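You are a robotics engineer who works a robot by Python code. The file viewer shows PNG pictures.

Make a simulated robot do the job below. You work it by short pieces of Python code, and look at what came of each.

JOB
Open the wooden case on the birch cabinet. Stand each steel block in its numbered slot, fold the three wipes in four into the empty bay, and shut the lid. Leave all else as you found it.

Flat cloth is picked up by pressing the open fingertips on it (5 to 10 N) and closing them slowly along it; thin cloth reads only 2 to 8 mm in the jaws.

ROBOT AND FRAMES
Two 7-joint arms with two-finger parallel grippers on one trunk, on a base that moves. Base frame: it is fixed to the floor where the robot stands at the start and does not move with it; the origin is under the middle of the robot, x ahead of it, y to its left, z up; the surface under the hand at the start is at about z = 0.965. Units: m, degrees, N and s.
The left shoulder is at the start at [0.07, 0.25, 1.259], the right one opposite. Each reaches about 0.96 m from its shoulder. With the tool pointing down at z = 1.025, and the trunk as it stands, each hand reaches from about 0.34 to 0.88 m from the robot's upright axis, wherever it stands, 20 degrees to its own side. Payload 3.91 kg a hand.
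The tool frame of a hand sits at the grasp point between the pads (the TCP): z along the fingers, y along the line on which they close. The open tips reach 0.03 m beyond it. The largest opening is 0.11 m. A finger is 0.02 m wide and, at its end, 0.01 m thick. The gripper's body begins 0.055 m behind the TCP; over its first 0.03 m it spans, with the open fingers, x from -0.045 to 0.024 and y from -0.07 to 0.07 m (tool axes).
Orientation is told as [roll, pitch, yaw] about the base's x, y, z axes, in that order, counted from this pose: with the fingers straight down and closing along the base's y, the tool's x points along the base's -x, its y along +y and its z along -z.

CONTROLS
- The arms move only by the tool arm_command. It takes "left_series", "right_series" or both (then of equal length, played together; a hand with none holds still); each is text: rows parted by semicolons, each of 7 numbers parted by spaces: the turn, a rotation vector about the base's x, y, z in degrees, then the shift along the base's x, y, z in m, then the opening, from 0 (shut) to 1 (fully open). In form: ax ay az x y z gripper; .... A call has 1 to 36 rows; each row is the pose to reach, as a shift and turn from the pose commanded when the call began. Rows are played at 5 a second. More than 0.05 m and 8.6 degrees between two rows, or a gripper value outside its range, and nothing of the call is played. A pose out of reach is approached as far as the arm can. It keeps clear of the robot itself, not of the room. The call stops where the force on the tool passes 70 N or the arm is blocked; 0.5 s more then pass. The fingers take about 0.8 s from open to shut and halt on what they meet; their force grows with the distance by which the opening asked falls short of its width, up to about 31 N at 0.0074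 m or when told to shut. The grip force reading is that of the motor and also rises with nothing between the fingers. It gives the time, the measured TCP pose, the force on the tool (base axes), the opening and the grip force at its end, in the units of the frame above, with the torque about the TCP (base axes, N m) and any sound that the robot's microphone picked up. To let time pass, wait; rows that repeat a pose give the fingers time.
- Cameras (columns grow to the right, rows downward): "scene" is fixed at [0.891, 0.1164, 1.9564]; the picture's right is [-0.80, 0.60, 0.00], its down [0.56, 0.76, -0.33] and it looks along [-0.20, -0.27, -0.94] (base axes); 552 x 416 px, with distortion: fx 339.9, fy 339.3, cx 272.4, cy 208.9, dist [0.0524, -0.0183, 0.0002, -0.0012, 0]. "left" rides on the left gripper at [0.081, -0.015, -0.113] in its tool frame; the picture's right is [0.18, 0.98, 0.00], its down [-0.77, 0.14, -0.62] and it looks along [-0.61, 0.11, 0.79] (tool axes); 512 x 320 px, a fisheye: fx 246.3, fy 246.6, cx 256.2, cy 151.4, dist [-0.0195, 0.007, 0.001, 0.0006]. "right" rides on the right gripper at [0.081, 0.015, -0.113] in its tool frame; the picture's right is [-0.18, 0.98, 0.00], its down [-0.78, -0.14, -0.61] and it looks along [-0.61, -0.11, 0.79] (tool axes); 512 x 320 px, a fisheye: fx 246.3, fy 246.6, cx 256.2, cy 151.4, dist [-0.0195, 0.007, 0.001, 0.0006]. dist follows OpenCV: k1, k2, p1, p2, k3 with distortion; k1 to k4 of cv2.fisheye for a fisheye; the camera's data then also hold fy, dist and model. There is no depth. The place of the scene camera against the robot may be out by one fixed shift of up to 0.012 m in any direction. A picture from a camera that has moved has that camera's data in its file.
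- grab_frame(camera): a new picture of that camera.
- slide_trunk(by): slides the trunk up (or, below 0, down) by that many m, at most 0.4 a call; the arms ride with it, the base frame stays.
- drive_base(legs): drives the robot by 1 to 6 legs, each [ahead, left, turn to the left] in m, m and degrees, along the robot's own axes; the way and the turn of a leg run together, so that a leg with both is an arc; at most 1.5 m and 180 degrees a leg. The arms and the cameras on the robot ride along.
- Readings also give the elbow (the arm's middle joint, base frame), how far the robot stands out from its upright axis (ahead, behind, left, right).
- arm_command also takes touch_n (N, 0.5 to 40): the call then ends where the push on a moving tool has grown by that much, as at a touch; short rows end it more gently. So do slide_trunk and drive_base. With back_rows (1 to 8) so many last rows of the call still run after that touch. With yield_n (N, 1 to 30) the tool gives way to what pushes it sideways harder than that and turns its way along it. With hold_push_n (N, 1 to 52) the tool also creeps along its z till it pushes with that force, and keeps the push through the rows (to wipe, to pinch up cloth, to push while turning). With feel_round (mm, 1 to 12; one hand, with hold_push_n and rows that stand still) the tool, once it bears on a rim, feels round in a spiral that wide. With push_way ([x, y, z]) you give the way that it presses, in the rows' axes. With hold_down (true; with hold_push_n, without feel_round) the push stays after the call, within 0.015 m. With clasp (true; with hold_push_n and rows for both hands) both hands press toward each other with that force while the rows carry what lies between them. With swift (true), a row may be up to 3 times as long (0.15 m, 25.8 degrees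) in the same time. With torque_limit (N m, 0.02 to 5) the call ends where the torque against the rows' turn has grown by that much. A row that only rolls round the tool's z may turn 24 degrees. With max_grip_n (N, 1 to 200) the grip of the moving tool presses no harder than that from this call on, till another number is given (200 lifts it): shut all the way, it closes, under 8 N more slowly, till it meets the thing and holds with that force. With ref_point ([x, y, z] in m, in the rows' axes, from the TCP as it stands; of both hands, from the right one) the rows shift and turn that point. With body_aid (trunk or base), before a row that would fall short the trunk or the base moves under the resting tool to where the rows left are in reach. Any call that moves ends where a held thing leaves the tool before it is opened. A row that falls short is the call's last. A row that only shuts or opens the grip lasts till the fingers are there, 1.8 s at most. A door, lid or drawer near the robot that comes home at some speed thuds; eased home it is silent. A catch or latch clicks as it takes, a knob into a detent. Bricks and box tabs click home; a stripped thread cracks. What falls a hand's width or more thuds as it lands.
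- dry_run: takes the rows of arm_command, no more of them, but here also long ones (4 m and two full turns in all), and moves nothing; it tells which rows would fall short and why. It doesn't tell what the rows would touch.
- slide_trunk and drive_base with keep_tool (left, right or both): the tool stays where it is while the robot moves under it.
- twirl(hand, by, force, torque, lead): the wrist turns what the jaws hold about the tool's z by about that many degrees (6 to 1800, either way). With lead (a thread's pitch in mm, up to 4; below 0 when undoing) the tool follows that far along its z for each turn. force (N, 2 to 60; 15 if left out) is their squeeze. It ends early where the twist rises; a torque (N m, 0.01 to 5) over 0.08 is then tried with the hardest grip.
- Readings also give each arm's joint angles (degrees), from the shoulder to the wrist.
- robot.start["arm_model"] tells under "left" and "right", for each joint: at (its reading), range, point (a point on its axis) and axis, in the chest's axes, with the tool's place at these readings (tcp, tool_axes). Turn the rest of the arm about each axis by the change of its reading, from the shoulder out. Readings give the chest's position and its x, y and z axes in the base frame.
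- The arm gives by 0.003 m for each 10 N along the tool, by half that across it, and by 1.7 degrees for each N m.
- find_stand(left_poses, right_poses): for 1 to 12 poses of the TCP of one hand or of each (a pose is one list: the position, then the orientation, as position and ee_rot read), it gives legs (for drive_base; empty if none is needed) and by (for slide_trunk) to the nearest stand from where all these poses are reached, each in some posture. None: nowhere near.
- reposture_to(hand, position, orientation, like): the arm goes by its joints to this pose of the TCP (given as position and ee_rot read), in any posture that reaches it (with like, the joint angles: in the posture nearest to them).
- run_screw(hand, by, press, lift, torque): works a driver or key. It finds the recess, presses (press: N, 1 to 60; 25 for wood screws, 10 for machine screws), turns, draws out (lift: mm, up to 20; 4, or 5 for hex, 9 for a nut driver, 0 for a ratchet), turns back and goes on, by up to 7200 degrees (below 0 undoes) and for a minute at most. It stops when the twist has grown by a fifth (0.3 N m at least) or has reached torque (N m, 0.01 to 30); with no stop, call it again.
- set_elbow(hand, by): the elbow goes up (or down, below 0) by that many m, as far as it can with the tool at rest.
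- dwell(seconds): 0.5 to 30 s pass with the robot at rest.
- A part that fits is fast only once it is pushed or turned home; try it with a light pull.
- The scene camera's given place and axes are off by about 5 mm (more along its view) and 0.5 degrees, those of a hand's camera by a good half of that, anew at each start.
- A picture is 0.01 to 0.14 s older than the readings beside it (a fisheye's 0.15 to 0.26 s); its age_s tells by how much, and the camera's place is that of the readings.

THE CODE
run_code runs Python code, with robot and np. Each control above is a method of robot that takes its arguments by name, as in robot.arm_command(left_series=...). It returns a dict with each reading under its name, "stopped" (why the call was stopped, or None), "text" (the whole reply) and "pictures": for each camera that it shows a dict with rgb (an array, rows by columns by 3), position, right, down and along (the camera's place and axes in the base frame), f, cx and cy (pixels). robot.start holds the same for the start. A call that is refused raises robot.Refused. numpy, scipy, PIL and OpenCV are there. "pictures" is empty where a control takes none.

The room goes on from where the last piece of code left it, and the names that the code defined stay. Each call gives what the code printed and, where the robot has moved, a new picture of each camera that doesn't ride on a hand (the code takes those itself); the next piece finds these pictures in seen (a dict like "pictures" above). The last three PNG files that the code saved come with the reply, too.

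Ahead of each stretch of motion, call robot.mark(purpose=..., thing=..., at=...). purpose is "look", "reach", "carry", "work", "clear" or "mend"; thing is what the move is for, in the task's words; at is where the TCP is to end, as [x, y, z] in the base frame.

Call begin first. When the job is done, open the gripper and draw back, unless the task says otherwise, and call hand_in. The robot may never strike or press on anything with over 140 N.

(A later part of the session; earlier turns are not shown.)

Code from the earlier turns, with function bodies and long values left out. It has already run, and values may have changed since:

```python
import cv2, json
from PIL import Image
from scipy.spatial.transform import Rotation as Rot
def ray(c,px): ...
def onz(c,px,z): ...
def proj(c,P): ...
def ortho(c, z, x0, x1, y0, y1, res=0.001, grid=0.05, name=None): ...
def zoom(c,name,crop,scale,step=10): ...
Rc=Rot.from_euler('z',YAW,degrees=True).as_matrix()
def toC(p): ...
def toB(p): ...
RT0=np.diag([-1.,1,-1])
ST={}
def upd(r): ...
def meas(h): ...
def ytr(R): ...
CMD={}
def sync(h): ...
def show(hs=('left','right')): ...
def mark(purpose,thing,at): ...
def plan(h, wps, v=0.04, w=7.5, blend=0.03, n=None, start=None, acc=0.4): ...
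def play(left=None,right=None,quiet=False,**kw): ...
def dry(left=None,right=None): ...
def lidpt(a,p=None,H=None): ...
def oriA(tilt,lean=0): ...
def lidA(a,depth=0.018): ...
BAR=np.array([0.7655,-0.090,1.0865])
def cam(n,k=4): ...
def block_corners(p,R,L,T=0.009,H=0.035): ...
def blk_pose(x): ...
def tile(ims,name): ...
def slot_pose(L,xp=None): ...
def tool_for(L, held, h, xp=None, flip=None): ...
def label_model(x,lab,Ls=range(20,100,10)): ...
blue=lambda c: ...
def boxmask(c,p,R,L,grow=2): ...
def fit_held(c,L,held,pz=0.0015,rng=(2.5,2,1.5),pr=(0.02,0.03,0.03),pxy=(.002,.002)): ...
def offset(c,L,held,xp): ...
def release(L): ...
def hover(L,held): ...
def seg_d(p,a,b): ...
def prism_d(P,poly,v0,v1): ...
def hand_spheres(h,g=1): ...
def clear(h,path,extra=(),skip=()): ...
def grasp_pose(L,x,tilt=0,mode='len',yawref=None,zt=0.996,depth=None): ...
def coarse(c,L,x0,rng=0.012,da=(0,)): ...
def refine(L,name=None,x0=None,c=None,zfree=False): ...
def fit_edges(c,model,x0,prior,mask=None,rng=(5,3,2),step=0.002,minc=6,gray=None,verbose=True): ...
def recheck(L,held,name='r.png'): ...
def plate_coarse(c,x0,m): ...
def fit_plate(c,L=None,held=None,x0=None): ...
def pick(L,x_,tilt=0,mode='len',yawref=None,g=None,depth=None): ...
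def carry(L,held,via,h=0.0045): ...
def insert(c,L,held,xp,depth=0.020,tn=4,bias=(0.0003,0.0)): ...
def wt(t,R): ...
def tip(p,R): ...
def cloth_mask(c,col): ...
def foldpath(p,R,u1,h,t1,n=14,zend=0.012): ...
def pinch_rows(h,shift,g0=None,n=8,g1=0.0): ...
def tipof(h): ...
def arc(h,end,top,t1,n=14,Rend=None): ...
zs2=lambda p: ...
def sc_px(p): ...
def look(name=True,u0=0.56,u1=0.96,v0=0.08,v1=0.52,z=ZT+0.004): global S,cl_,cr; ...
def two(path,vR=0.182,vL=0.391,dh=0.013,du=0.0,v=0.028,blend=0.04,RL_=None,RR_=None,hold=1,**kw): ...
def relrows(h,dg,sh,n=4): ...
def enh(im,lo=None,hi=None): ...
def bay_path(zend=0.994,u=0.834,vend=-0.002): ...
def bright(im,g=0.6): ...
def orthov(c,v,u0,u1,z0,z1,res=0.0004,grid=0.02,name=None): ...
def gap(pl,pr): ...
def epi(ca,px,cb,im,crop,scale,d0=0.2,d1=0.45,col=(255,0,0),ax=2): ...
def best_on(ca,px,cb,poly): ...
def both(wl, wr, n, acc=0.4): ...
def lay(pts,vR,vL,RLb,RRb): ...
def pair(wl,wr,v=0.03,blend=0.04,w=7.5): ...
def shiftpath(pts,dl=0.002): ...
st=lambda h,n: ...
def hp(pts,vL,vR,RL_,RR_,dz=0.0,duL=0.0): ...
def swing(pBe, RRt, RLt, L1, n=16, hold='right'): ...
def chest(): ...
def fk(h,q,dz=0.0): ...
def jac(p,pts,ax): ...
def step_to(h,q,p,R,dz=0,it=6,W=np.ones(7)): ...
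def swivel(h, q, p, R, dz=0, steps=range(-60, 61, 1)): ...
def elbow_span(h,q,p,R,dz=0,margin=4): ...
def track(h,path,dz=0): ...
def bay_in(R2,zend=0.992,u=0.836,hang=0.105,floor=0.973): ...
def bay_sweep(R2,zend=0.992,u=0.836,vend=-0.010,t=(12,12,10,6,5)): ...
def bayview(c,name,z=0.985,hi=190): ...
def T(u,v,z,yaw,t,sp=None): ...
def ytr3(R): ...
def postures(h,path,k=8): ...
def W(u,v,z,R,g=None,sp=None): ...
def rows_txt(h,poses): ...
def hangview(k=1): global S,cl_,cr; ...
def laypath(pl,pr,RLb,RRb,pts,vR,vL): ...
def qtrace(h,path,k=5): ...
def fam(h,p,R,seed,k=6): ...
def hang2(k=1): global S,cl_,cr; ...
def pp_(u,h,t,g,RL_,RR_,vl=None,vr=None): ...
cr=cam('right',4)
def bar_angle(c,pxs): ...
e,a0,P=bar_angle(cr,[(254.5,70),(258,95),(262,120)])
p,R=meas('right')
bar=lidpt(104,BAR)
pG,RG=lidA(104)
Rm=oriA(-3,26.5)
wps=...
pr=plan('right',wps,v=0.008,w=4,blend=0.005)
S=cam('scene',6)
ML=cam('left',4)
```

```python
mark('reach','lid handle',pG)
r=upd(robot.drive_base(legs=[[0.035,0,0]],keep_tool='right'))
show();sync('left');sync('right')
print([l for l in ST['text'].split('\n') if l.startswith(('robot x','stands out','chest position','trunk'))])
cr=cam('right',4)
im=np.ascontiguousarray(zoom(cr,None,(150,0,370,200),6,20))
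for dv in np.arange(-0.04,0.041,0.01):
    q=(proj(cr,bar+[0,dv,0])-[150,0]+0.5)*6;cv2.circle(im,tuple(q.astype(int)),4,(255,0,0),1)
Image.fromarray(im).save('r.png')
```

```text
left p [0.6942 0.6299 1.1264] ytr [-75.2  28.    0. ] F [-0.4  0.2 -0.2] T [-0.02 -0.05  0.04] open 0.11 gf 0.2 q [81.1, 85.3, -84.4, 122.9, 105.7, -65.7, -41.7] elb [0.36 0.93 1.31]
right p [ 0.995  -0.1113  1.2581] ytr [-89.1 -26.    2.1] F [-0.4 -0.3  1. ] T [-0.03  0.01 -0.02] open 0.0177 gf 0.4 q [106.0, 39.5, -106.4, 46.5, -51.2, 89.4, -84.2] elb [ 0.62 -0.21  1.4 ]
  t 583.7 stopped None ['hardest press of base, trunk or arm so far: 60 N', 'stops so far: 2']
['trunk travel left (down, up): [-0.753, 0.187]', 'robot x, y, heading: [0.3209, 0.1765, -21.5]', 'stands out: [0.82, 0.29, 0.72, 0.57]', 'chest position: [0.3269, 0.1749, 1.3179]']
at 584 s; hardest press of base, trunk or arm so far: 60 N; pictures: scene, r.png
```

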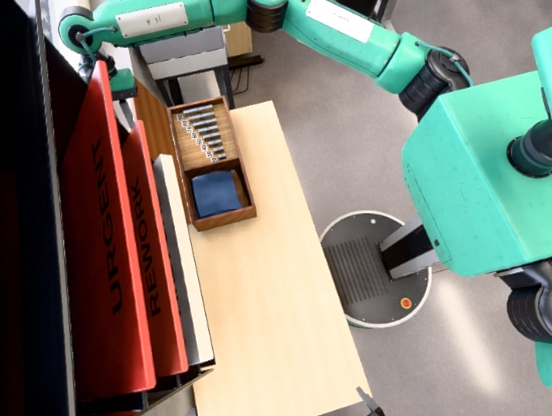

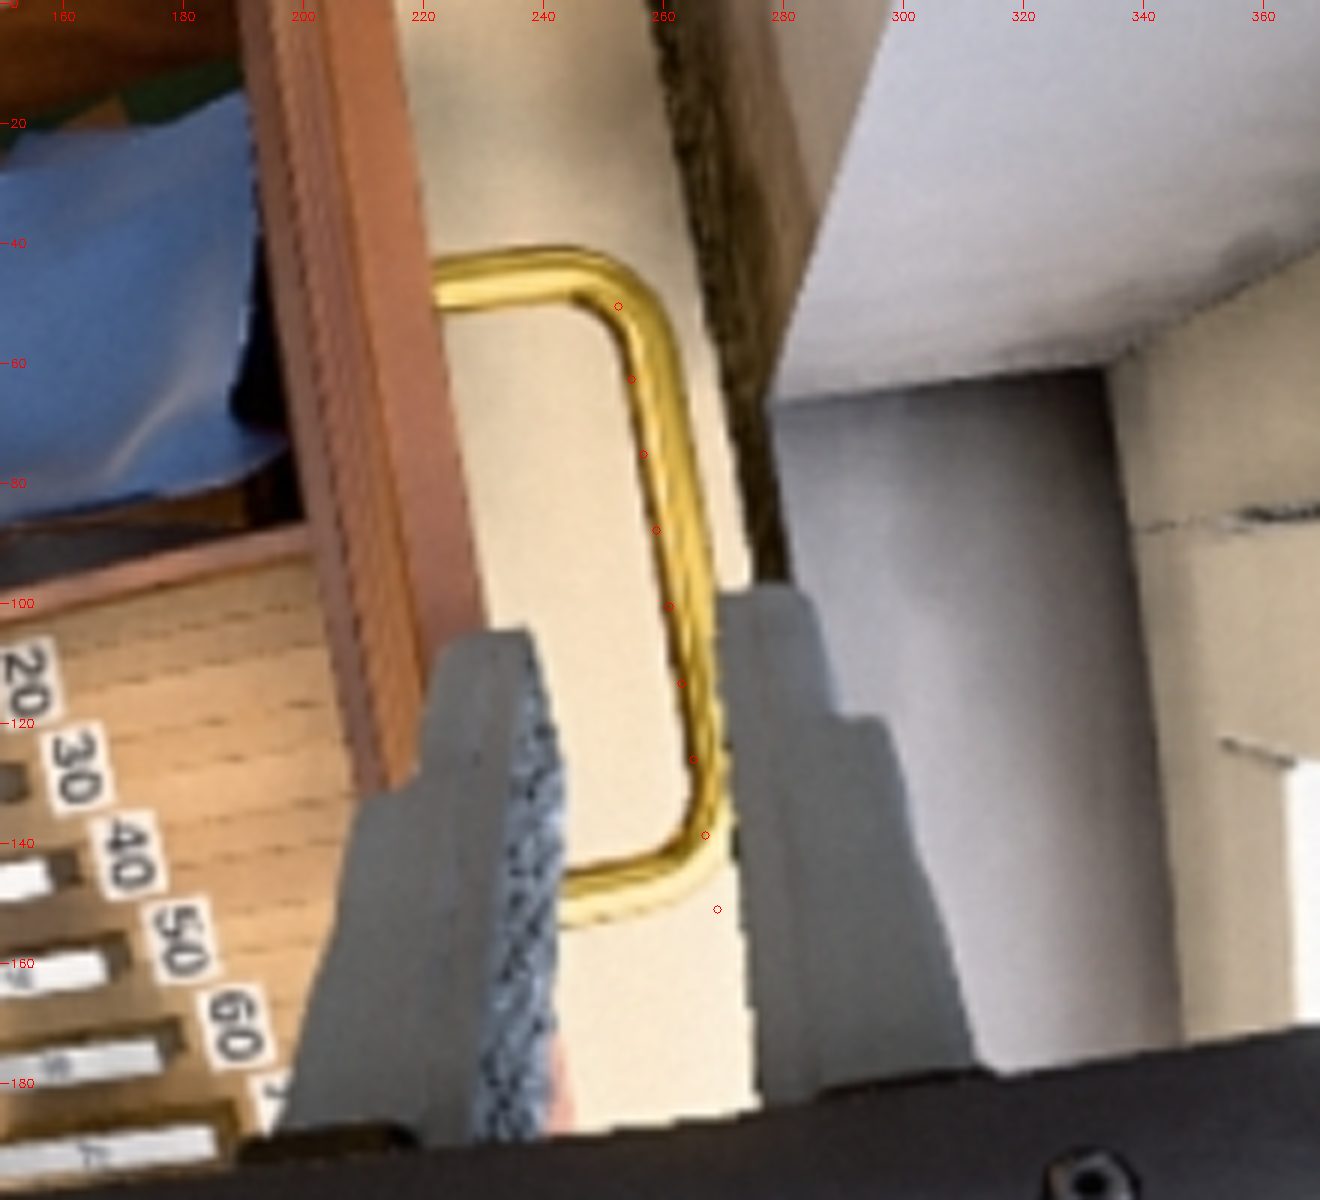

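```python
e,a0,P=bar_angle(cr,[(259,70),(262.8,95),(266.5,120)]);print(a0,P.round(4))
DU=np.array([P[0]-bar[0],0,0]);print(DU,onz(cr,(231,104),1.2235).round(4))
bar2=bar+DU
wps=[(tip([1.0045,-0.097,1.2245],Rm),Rm,0.155),(tip(bar2-0.012*RG[:,2]+[0.0012,0,0],RG),RG,0.155),(tip(bar2+0.002*RG[:,2]+[0.0010,0,0],RG),RG,0.15),(pG+DU+[0.0006,0,0],RG,0.125)]
first=[(CMD['right'][0]+[0.004,0,0.001],oriA(0.5,26.2),0.16)]
pr=first+plan('right',wps,v=0.007,w=4,blend=0.004,start=first[0])
track('right',pr);clear('right',pr);dry(right=pr)
print([(q[0]+0.03*q[1][:,2]).round(4) for q in pr])
```

```text
104.79999999999944 [ 1.0017 -0.09    1.1954]
[0.002 0.    0.   ] [ 0.9802 -0.0889  1.2235]
right lowest elbow [ 0.65 -0.17  1.38] row 9 | least joint margin 16 (joint 6, row 5) | end q [ 100.   33. -107.   36.  -49.   95.  -86.]
right 10 rows; clearance {'wall': (0.02, 9, (0.081, 0.015, -0.113)), 'lid': (0.029, 9, (-0.043, -0.07, -0.057))}
every row is in reach
[array([ 0.9992, -0.098 ,  1.2322]), array([ 1.0006, -0.0978,  1.2302]), array([ 1.0036, -0.0971,  1.2252]), array([ 1.0043, -0.0965,  1.219 ]), array([ 1.0042, -0.0959,  1.2124]), array([ 1.0038, -0.0947,  1.206 ]), array([ 1.0031, -0.0918,  1.2   ]), array([ 1.0024, -0.0888,  1.1941]), array([ 1.0015, -0.0858,  1.1882]), array([ 1.0011, -0.0846,  1.1858])]
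at 584 s; hardest press of base, trunk or arm so far: 60 N; pictures: scene
```

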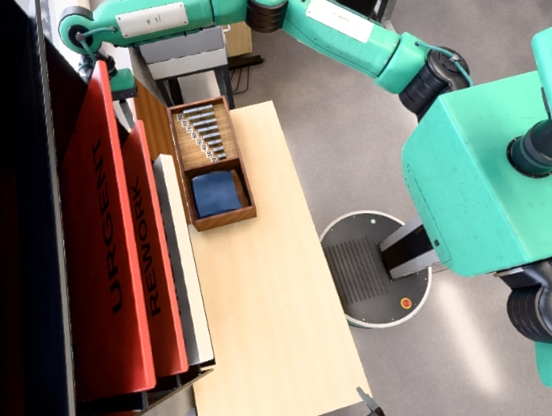

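```python
o=np.array(cr['position'])
for px in [(277.5,66.5),(333.5,60.5)]:
    d=ray(cr,px);print((o+d*(-0.03-o[1])/d[1]).round(3),(o+d*(0.9-o[2])/d[2]).round(3))
mark('reach','lid handle',pr[-1][0])
play(right=pr,touch_n=6)
cr=cam('right',3)
im=np.ascontiguousarray(zoom(cr,'r.png',(150,0,370,200),6,20))
```

```text
[ 1.034 -0.03   0.923] [ 1.036 -0.027  0.9  ]
[ 1.147 -0.03   0.913] [ 1.151 -0.028  0.9  ]
right p [ 1.004  -0.098   1.2126] ytr [-93.1 -27.   -6.8] F [ 0.1 -0.2  0.1] T [ 0.    0.   -0.03] open 0.0146 gf 0.1 q [100.1, 33.0, -105.9, 35.4, -49.3, 95.5, -85.9] elb [ 0.65 -0.17  1.37]
  t 586.6 stopped None ["right joints allow a turn about the tool's z of: [260.0, -80.0]", 'hardest press of base, trunk or arm so far: 60 N', 'stops so far: 2']
at 587 s; hardest press of base, trunk or arm so far: 60 N; pictures: scene, r.png
```

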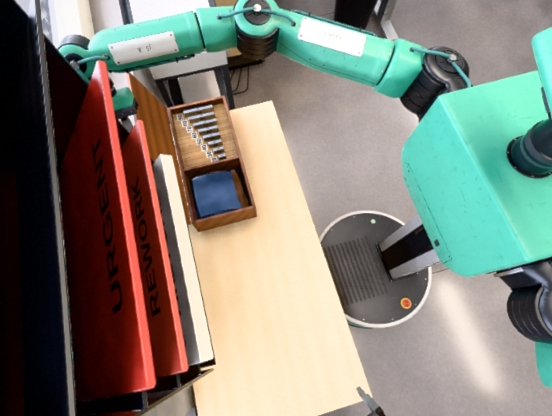

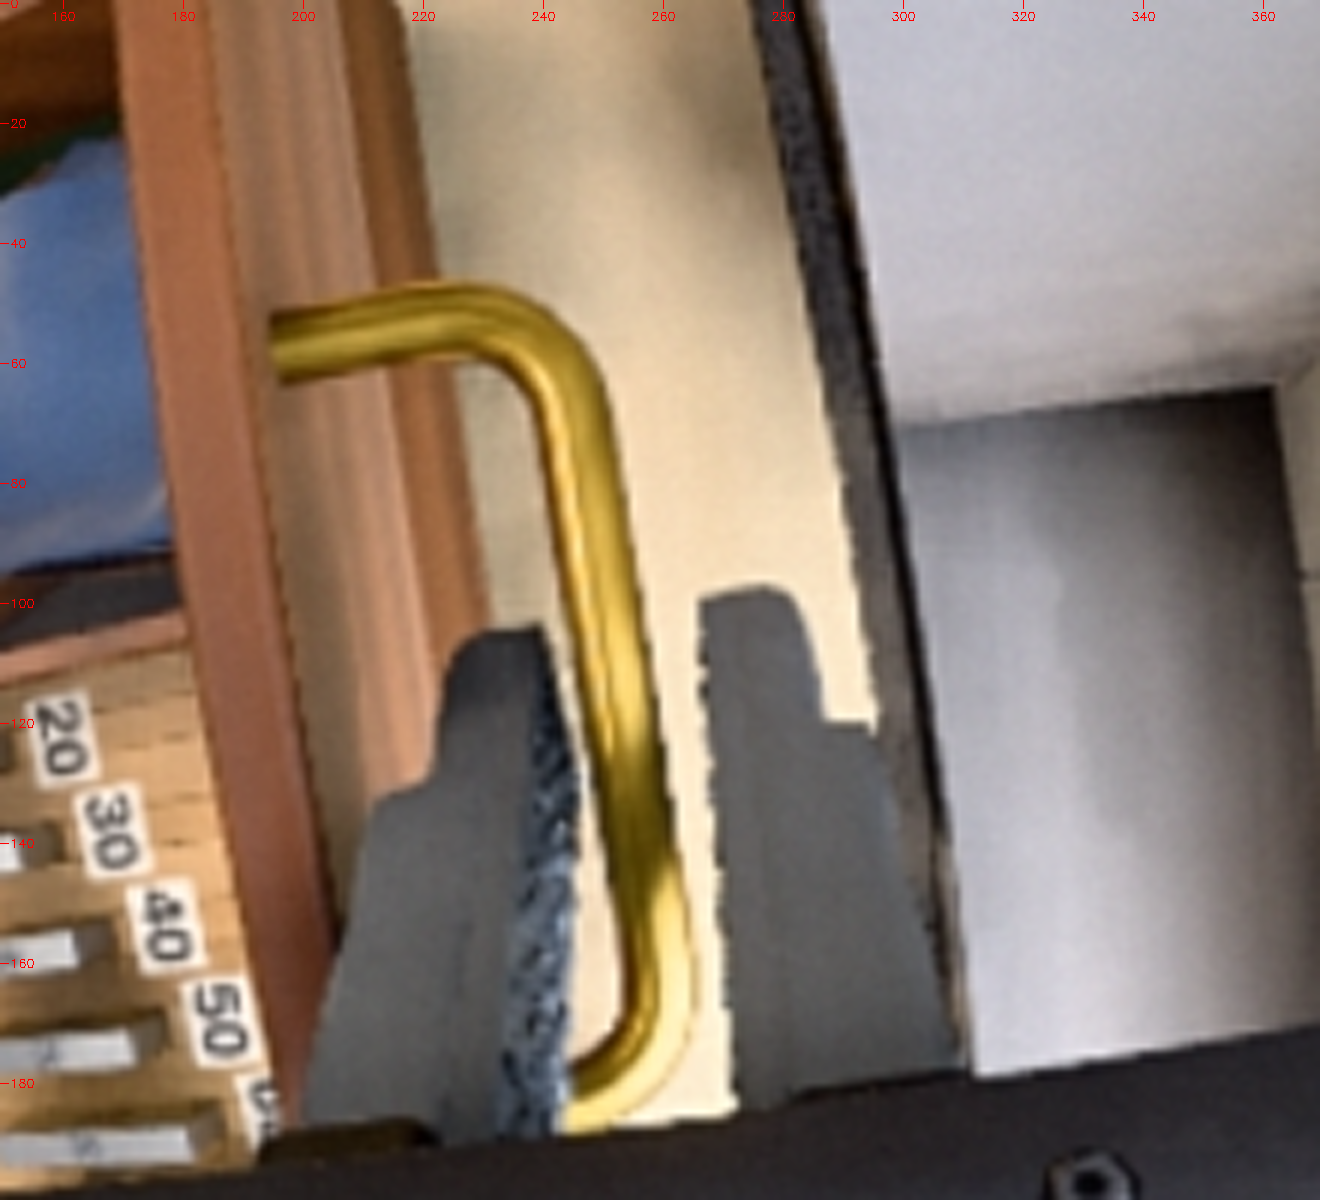

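```python
for z in (1.19,1.196,1.202): print(z,onz(cr,(215,54),z).round(4),onz(cr,(246,183),z).round(4))
p,R=CMD['right']
mark('work','lid: shut it',lidA(0)[0])
play(right=[(p+[-0.0007,0,0],R,0.0)]*2)
def lidrow(a):
    q,Q=lidA(a);return (q+DU*np.interp(a,[0,104],[0.5,1]),Q,0)
arc1=[lidrow(a) for a in (102,98,93,88,82,76,70,64,58,52,46,41,38)]
arc2=[lidrow(a) for a in (36,32,27,22,17,13,9.5,6.5,4.5,3)]
track('right',arc1+arc2);clear('right',arc1+arc2,skip=('lid','case'));dry(right=arc1+arc2)
```

```text
1.19 [ 0.9821 -0.0413  1.19  ] [ 0.9882 -0.1273  1.19  ]
1.196 [ 0.9841 -0.0428  1.196 ] [ 0.9899 -0.1253  1.196 ]
1.202 [ 0.986  -0.0444  1.202 ] [ 0.9917 -0.1234  1.202 ]
right p [ 1.0022 -0.0981  1.2126] ytr [-93.9 -26.9  -7. ] F [-4.2  0.8  0.3] T [-0.07  0.04 -0.43] open 0.0077 gf 31.0 q [100.2, 33.4, -106.0, 36.3, -49.3, 95.1, -84.9] elb [ 0.64 -0.18  1.37]
  t 587.3 stopped None ["right joints allow a turn about the tool's z of: [260.0, -90.0]", 'hardest press of base, trunk or arm so far: 60 N', 'stops so far: 2']
right lowest elbow [ 0.4  -0.36  1.34] row 22 | least joint margin 15 (joint 4, row 22) | end q [ 111.   78. -122.  129. -123.   58.  -29.]
right 23 rows; clearance {'wall': (0.022, 0, (0.081, 0.015, -0.113))}
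every row is in reach
at 587 s; hardest press of base, trunk or arm so far: 60 N; pictures: scene
```

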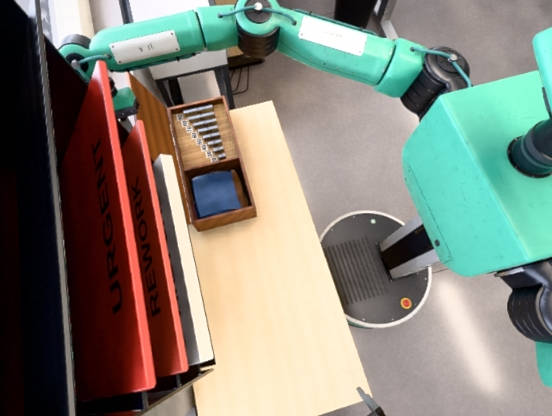

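```python
Rz=Rot.from_euler('z',-1.0,degrees=True).as_matrix()
def lidrow(a):
    q,Q=lidA(a);return (q+DU*np.interp(a,[0,104],[0.5,1]),Rz@Q,0)
arc1=[lidrow(a) for a in (102,98,93,88,82,76,70,64,58,52,46,41,37,35)]
play(right=arc1)
cr=cam('right',3);zoom(cr,'r.png',(100,0,420,220),4,20);
```

```text
right p [ 0.8094 -0.0926  1.1879] ytr [-87.5  -9.1  21.9] F [ 0.5  2.4 -1.6] T [ 0.11  0.01 -0.05] open 0.0077 gf 30.8 q [117.4, 71.2, -115.4, 113.1, -88.8, 64.5, -49.6] elb [ 0.44 -0.34  1.38]
  t 590.4 stopped None ["right joints allow a turn about the tool's z of: [220.0, -120.0]", 'hardest press of base, trunk or arm so far: 60 N', 'stops so far: 2']
at 590 s; hardest press of base, trunk or arm so far: 60 N; pictures: scene, r.png
```

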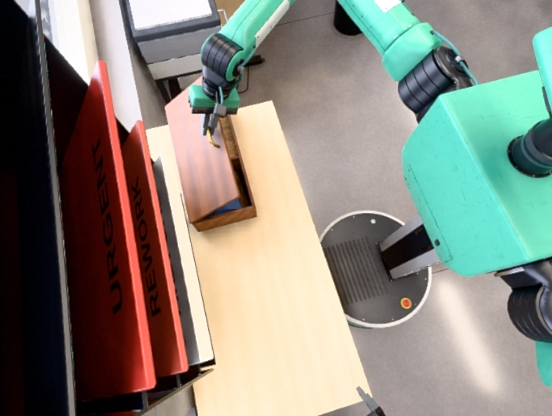

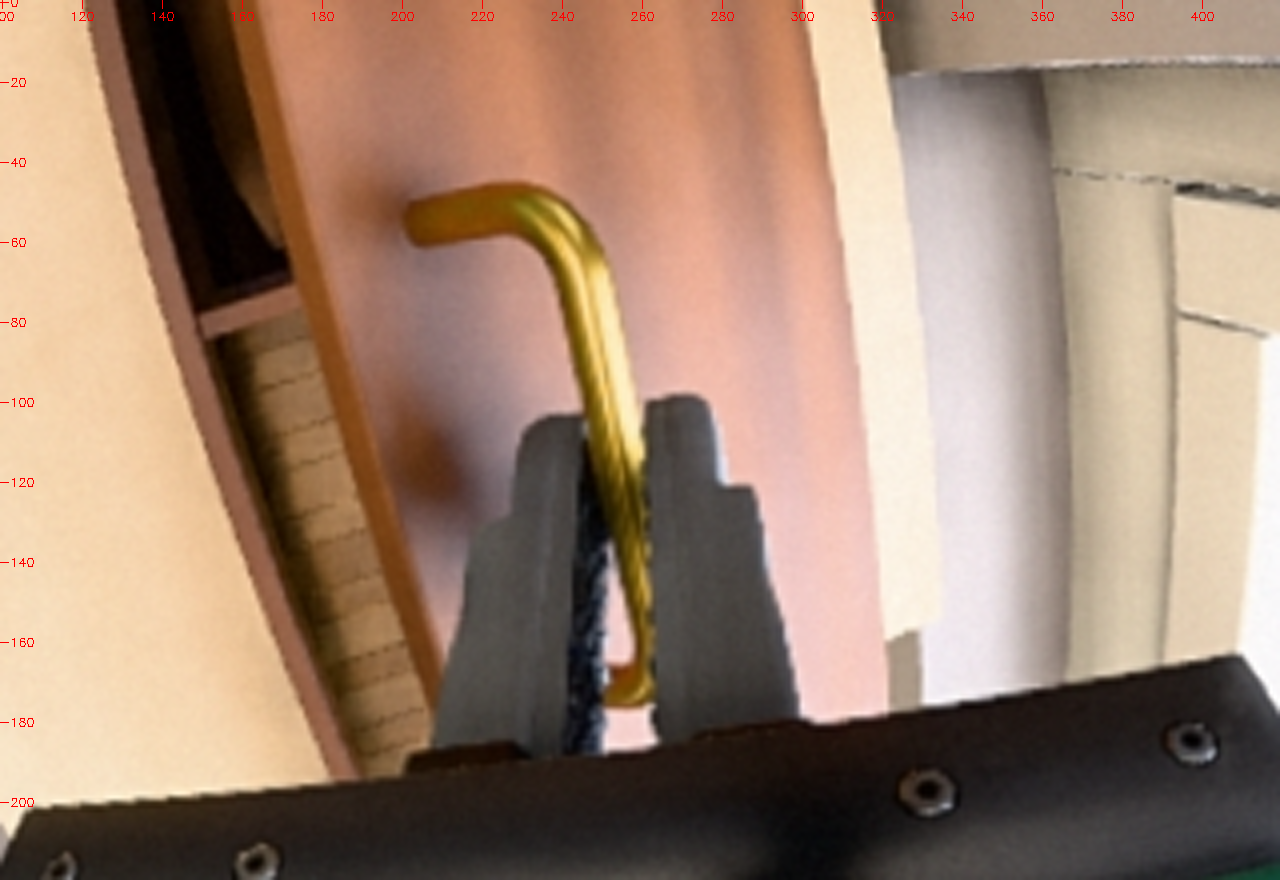

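```python
arc2=[lidrow(a) for a in (33,29,24,19,15,11.5,8.5,6.5,5.3)]
play(right=arc2)
arc3=[lidrow(a) for a in (4.2,3.1,2.0,1.1,0.3,-0.4,-1.0)]
play(right=arc3,touch_n=5)
look(True,0.7,0.98,-0.32,0.15,z=1.055)
zoom(cr,'r.png',(60,0,460,220),3.5,20);
```

```text
right p [ 0.7608 -0.09    1.1155] ytr [-90.1  -1.3  33. ] F [ 2.6  0.8 -1.6] T [0.12 0.   0.  ] open 0.0077 gf 31.1 q [110.1, 77.9, -119.6, 128.6, -121.1, 59.2, -29.6] elb [ 0.4  -0.36  1.34]
  t 592.6 stopped None ["right joints allow a turn about the tool's z of: [200.0, -140.0]", 'hardest press of base, trunk or arm so far: 60 N', 'stops so far: 2']
right p [ 0.7562 -0.0897  1.1011] ytr [-91.   -0.1  35.6] F [2.9 1.1 0. ] T [-0.04 -0.05  0.  ] open 0.0077 gf 30.8 q [109.6, 77.9, -122.9, 130.2, -128.8, 58.0, -24.3] elb [ 0.4  -0.36  1.34]
  t 594.7 stopped stopped in row 7 (right hand): the force on the tool changed by as much as was asked; the commanded pose now lies on the row's line, as far along as the tool got ["right joints allow a turn about the tool's z of: [200.0, -150.0]", 'hardest press of base, trunk or arm so far: 60 N', 'stops so far: 2', "stopped in row 7 (right hand): the force on the tool changed by as much as was asked; the commanded pose now lies on the row's line, as far along as the tool got"]
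at 595 s; hardest press of base, trunk or arm so far: 60 N; pictures: scene, s.png, l.png, r.png
```

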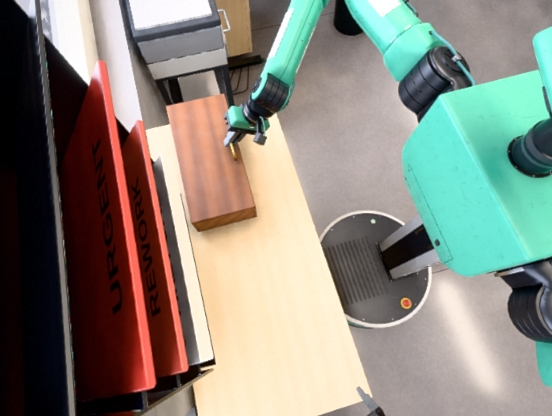

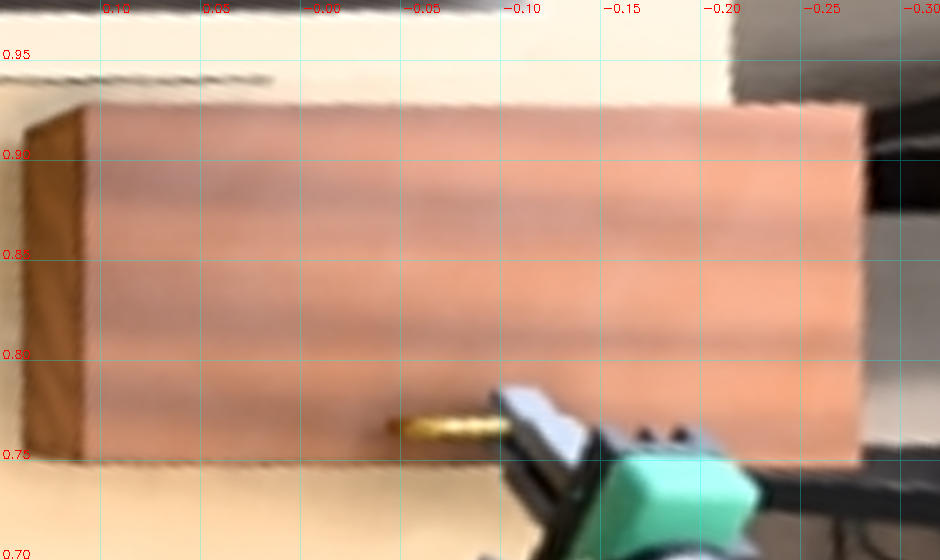

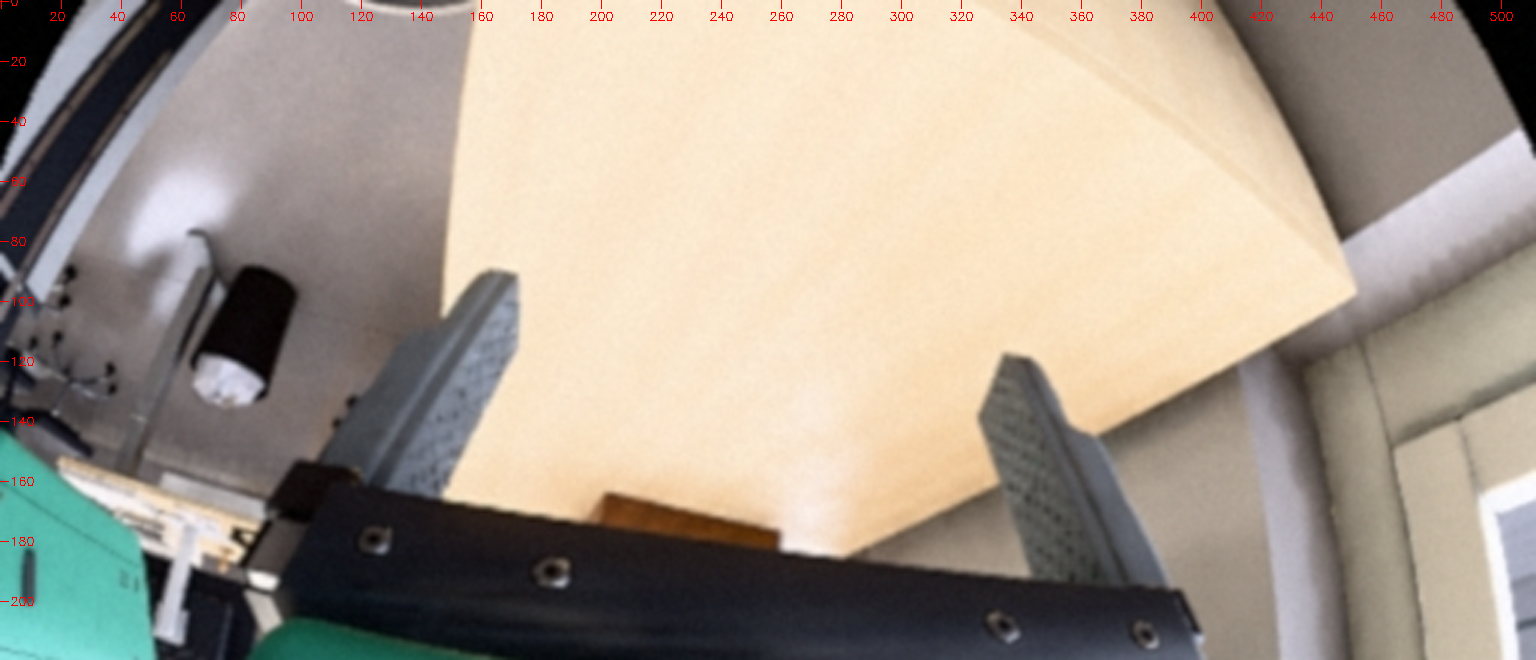

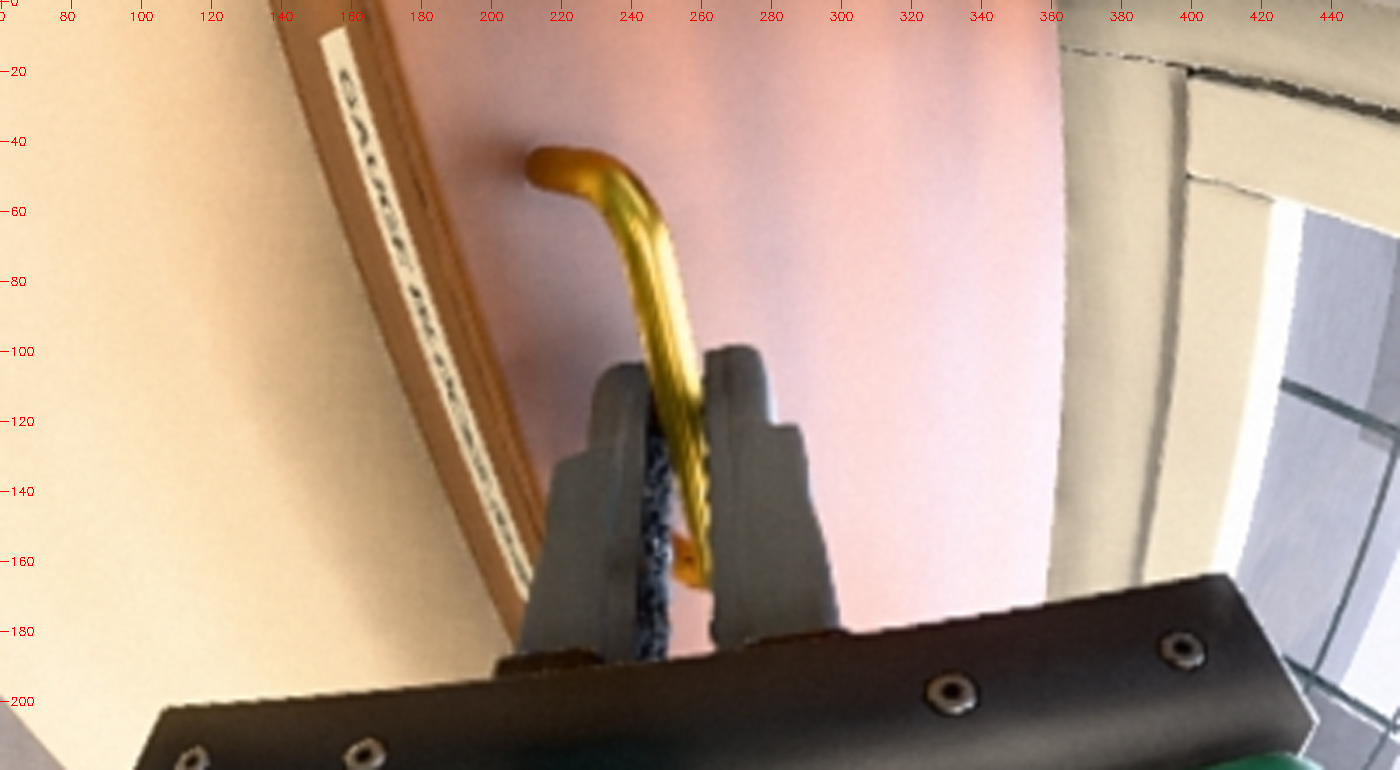

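```python
p,R=CMD['right']
rel=[(p,R,0.12),(p,R,0.17),(p-0.004*R[:,2],R,0.17)]
Rn=oriA(25,10)
pr=rel+plan('right',[(p-0.04*R[:,2],R,0.2,0.018),([0.675,-0.11,1.185],Rn,1.0)],v=0.02,start=rel[-1])
track('right',pr);clear('right',pr,skip=('lid',));dry(right=pr)
```

```text
right lowest elbow [ 0.3  -0.37  1.31] row 10 | least joint margin 9 (joint 4, row 7) | end q [ 122.   94. -114.  134.  -94.   72.  -50.]
right 11 rows; clearance {}
every row is in reach
at 595 s; hardest press of base, trunk or arm so far: 60 N; pictures: scene
```

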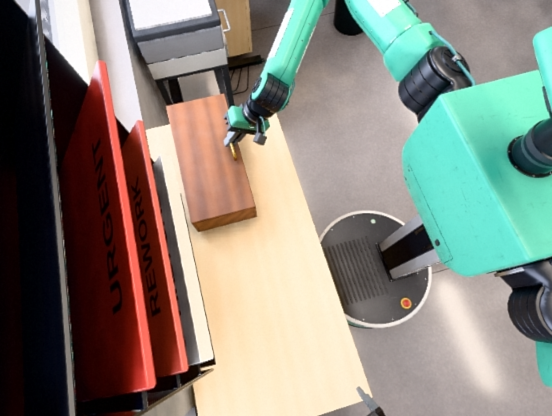

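```python
mark('clear','lid handle',pr[-1][0])
play(right=pr)
S=cam('scene',8);cr=cam('right',4)
zoom(S,'s.png',(130,70,300,260),6,20);zoom(cr,'r.png',(60,0,460,220),3.5,20)
show()
```

```text
right p [ 0.6736 -0.1105  1.1857] ytr [-85.9  -8.8  25.1] F [ 0.  -0.3  0. ] T [ 0.02 -0.    0.  ] open 0.11 gf 0.2 q [119.5, 93.4, -111.3, 134.5, -94.5, 71.9, -49.8] elb [ 0.3  -0.37  1.31]
  t 597.7 stopped None ["right joints allow a turn about the tool's z of: [220.0, -120.0]", 'hardest press of base, trunk or arm so far: 60 N', 'stops so far: 2']
left p [0.6937 0.6295 1.1267] ytr [-75.2  28.    0.1] F [-0.5  0.4 -0.1] T [-0.04 -0.05  0.04] open 0.11 gf 0.0 q [81.0, 85.1, -84.4, 122.6, 105.6, -65.6, -41.8] elb [0.36 0.93 1.31]
right p [ 0.6736 -0.1105  1.1857] ytr [-85.9  -8.8  25.1] F [ 0.  -0.3  0. ] T [ 0.02 -0.    0.  ] open 0.11 gf 0.2 q [119.5, 93.4, -111.3, 134.5, -94.5, 71.9, -49.8] elb [ 0.3  -0.37  1.31]
  t 597.7 stopped None ["right joints allow a turn about the tool's z of: [220.0, -120.0]", 'hardest press of base, trunk or arm so far: 60 N', 'stops so far: 2']
at 598 s; hardest press of base, trunk or arm so far: 60 N; pictures: scene, s.png, r.png
```

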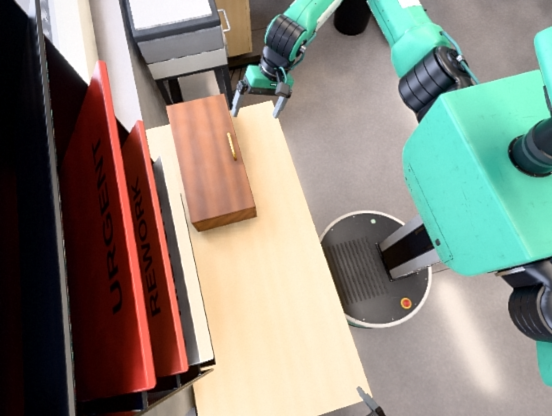

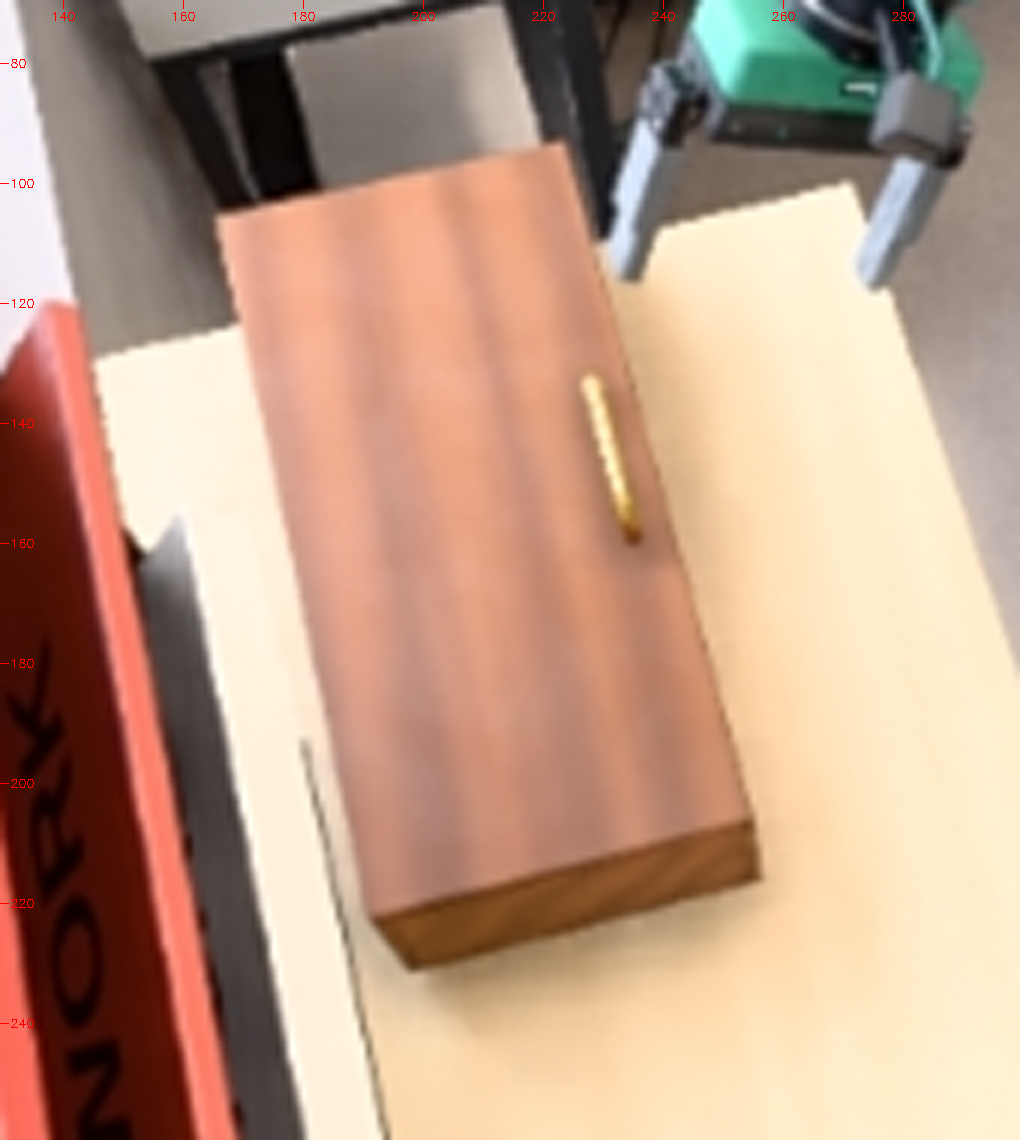

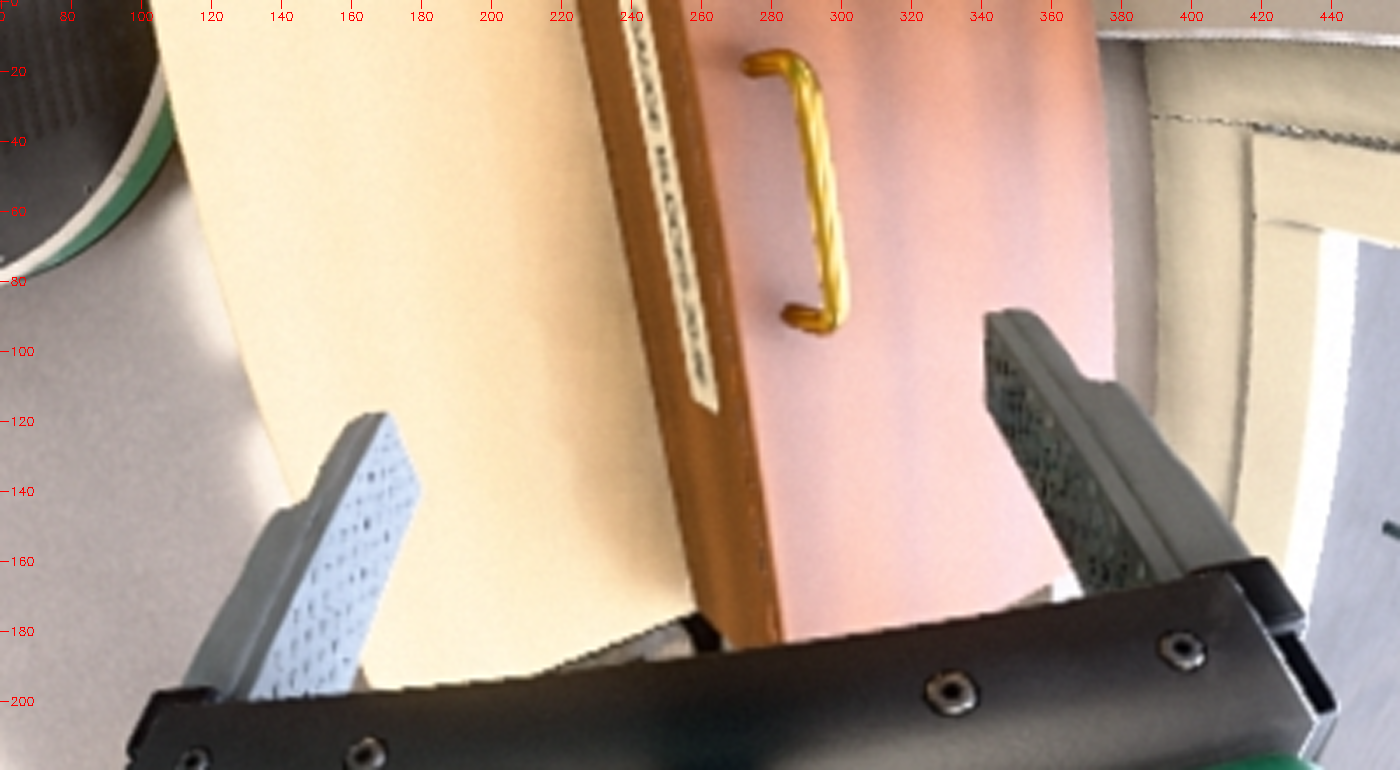

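```python
a=np.asarray(robot.start['pictures']['scene']['rgb']);b_=np.asarray(S['rgb'])
Image.fromarray(cv2.resize(np.hstack([a[:,:400],b_[:,:400].astype(a.dtype)]),None,fx=2,fy=2,interpolation=cv2.INTER_CUBIC)).save('cmp.png')
```

```text
at 598 s; hardest press of base, trunk or arm so far: 60 N; pictures: cmp.png
```

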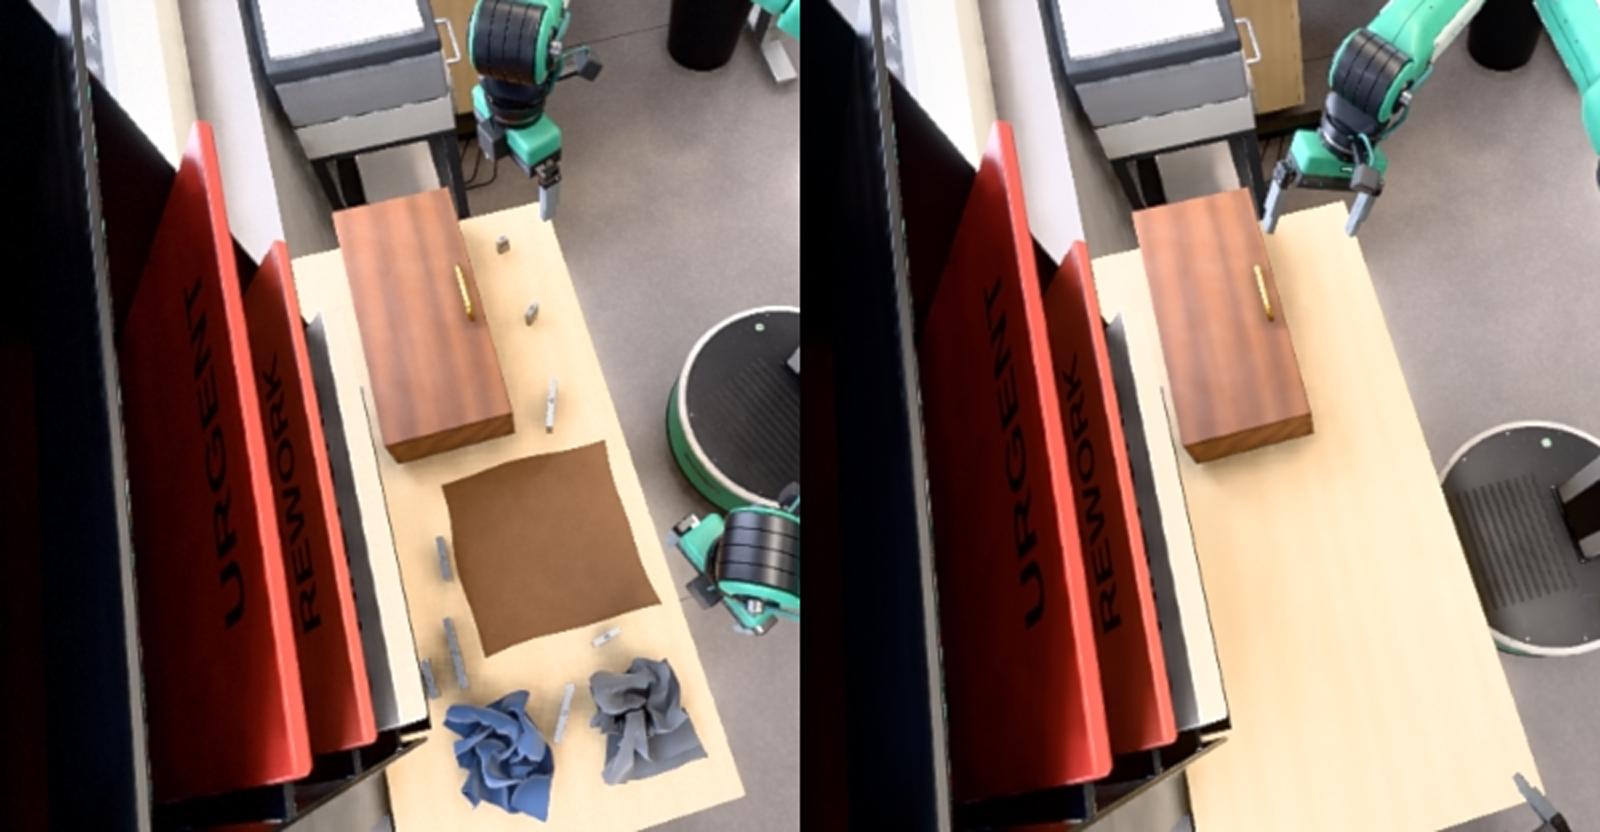

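Request:
hand_in()

```text
Handed in.
```

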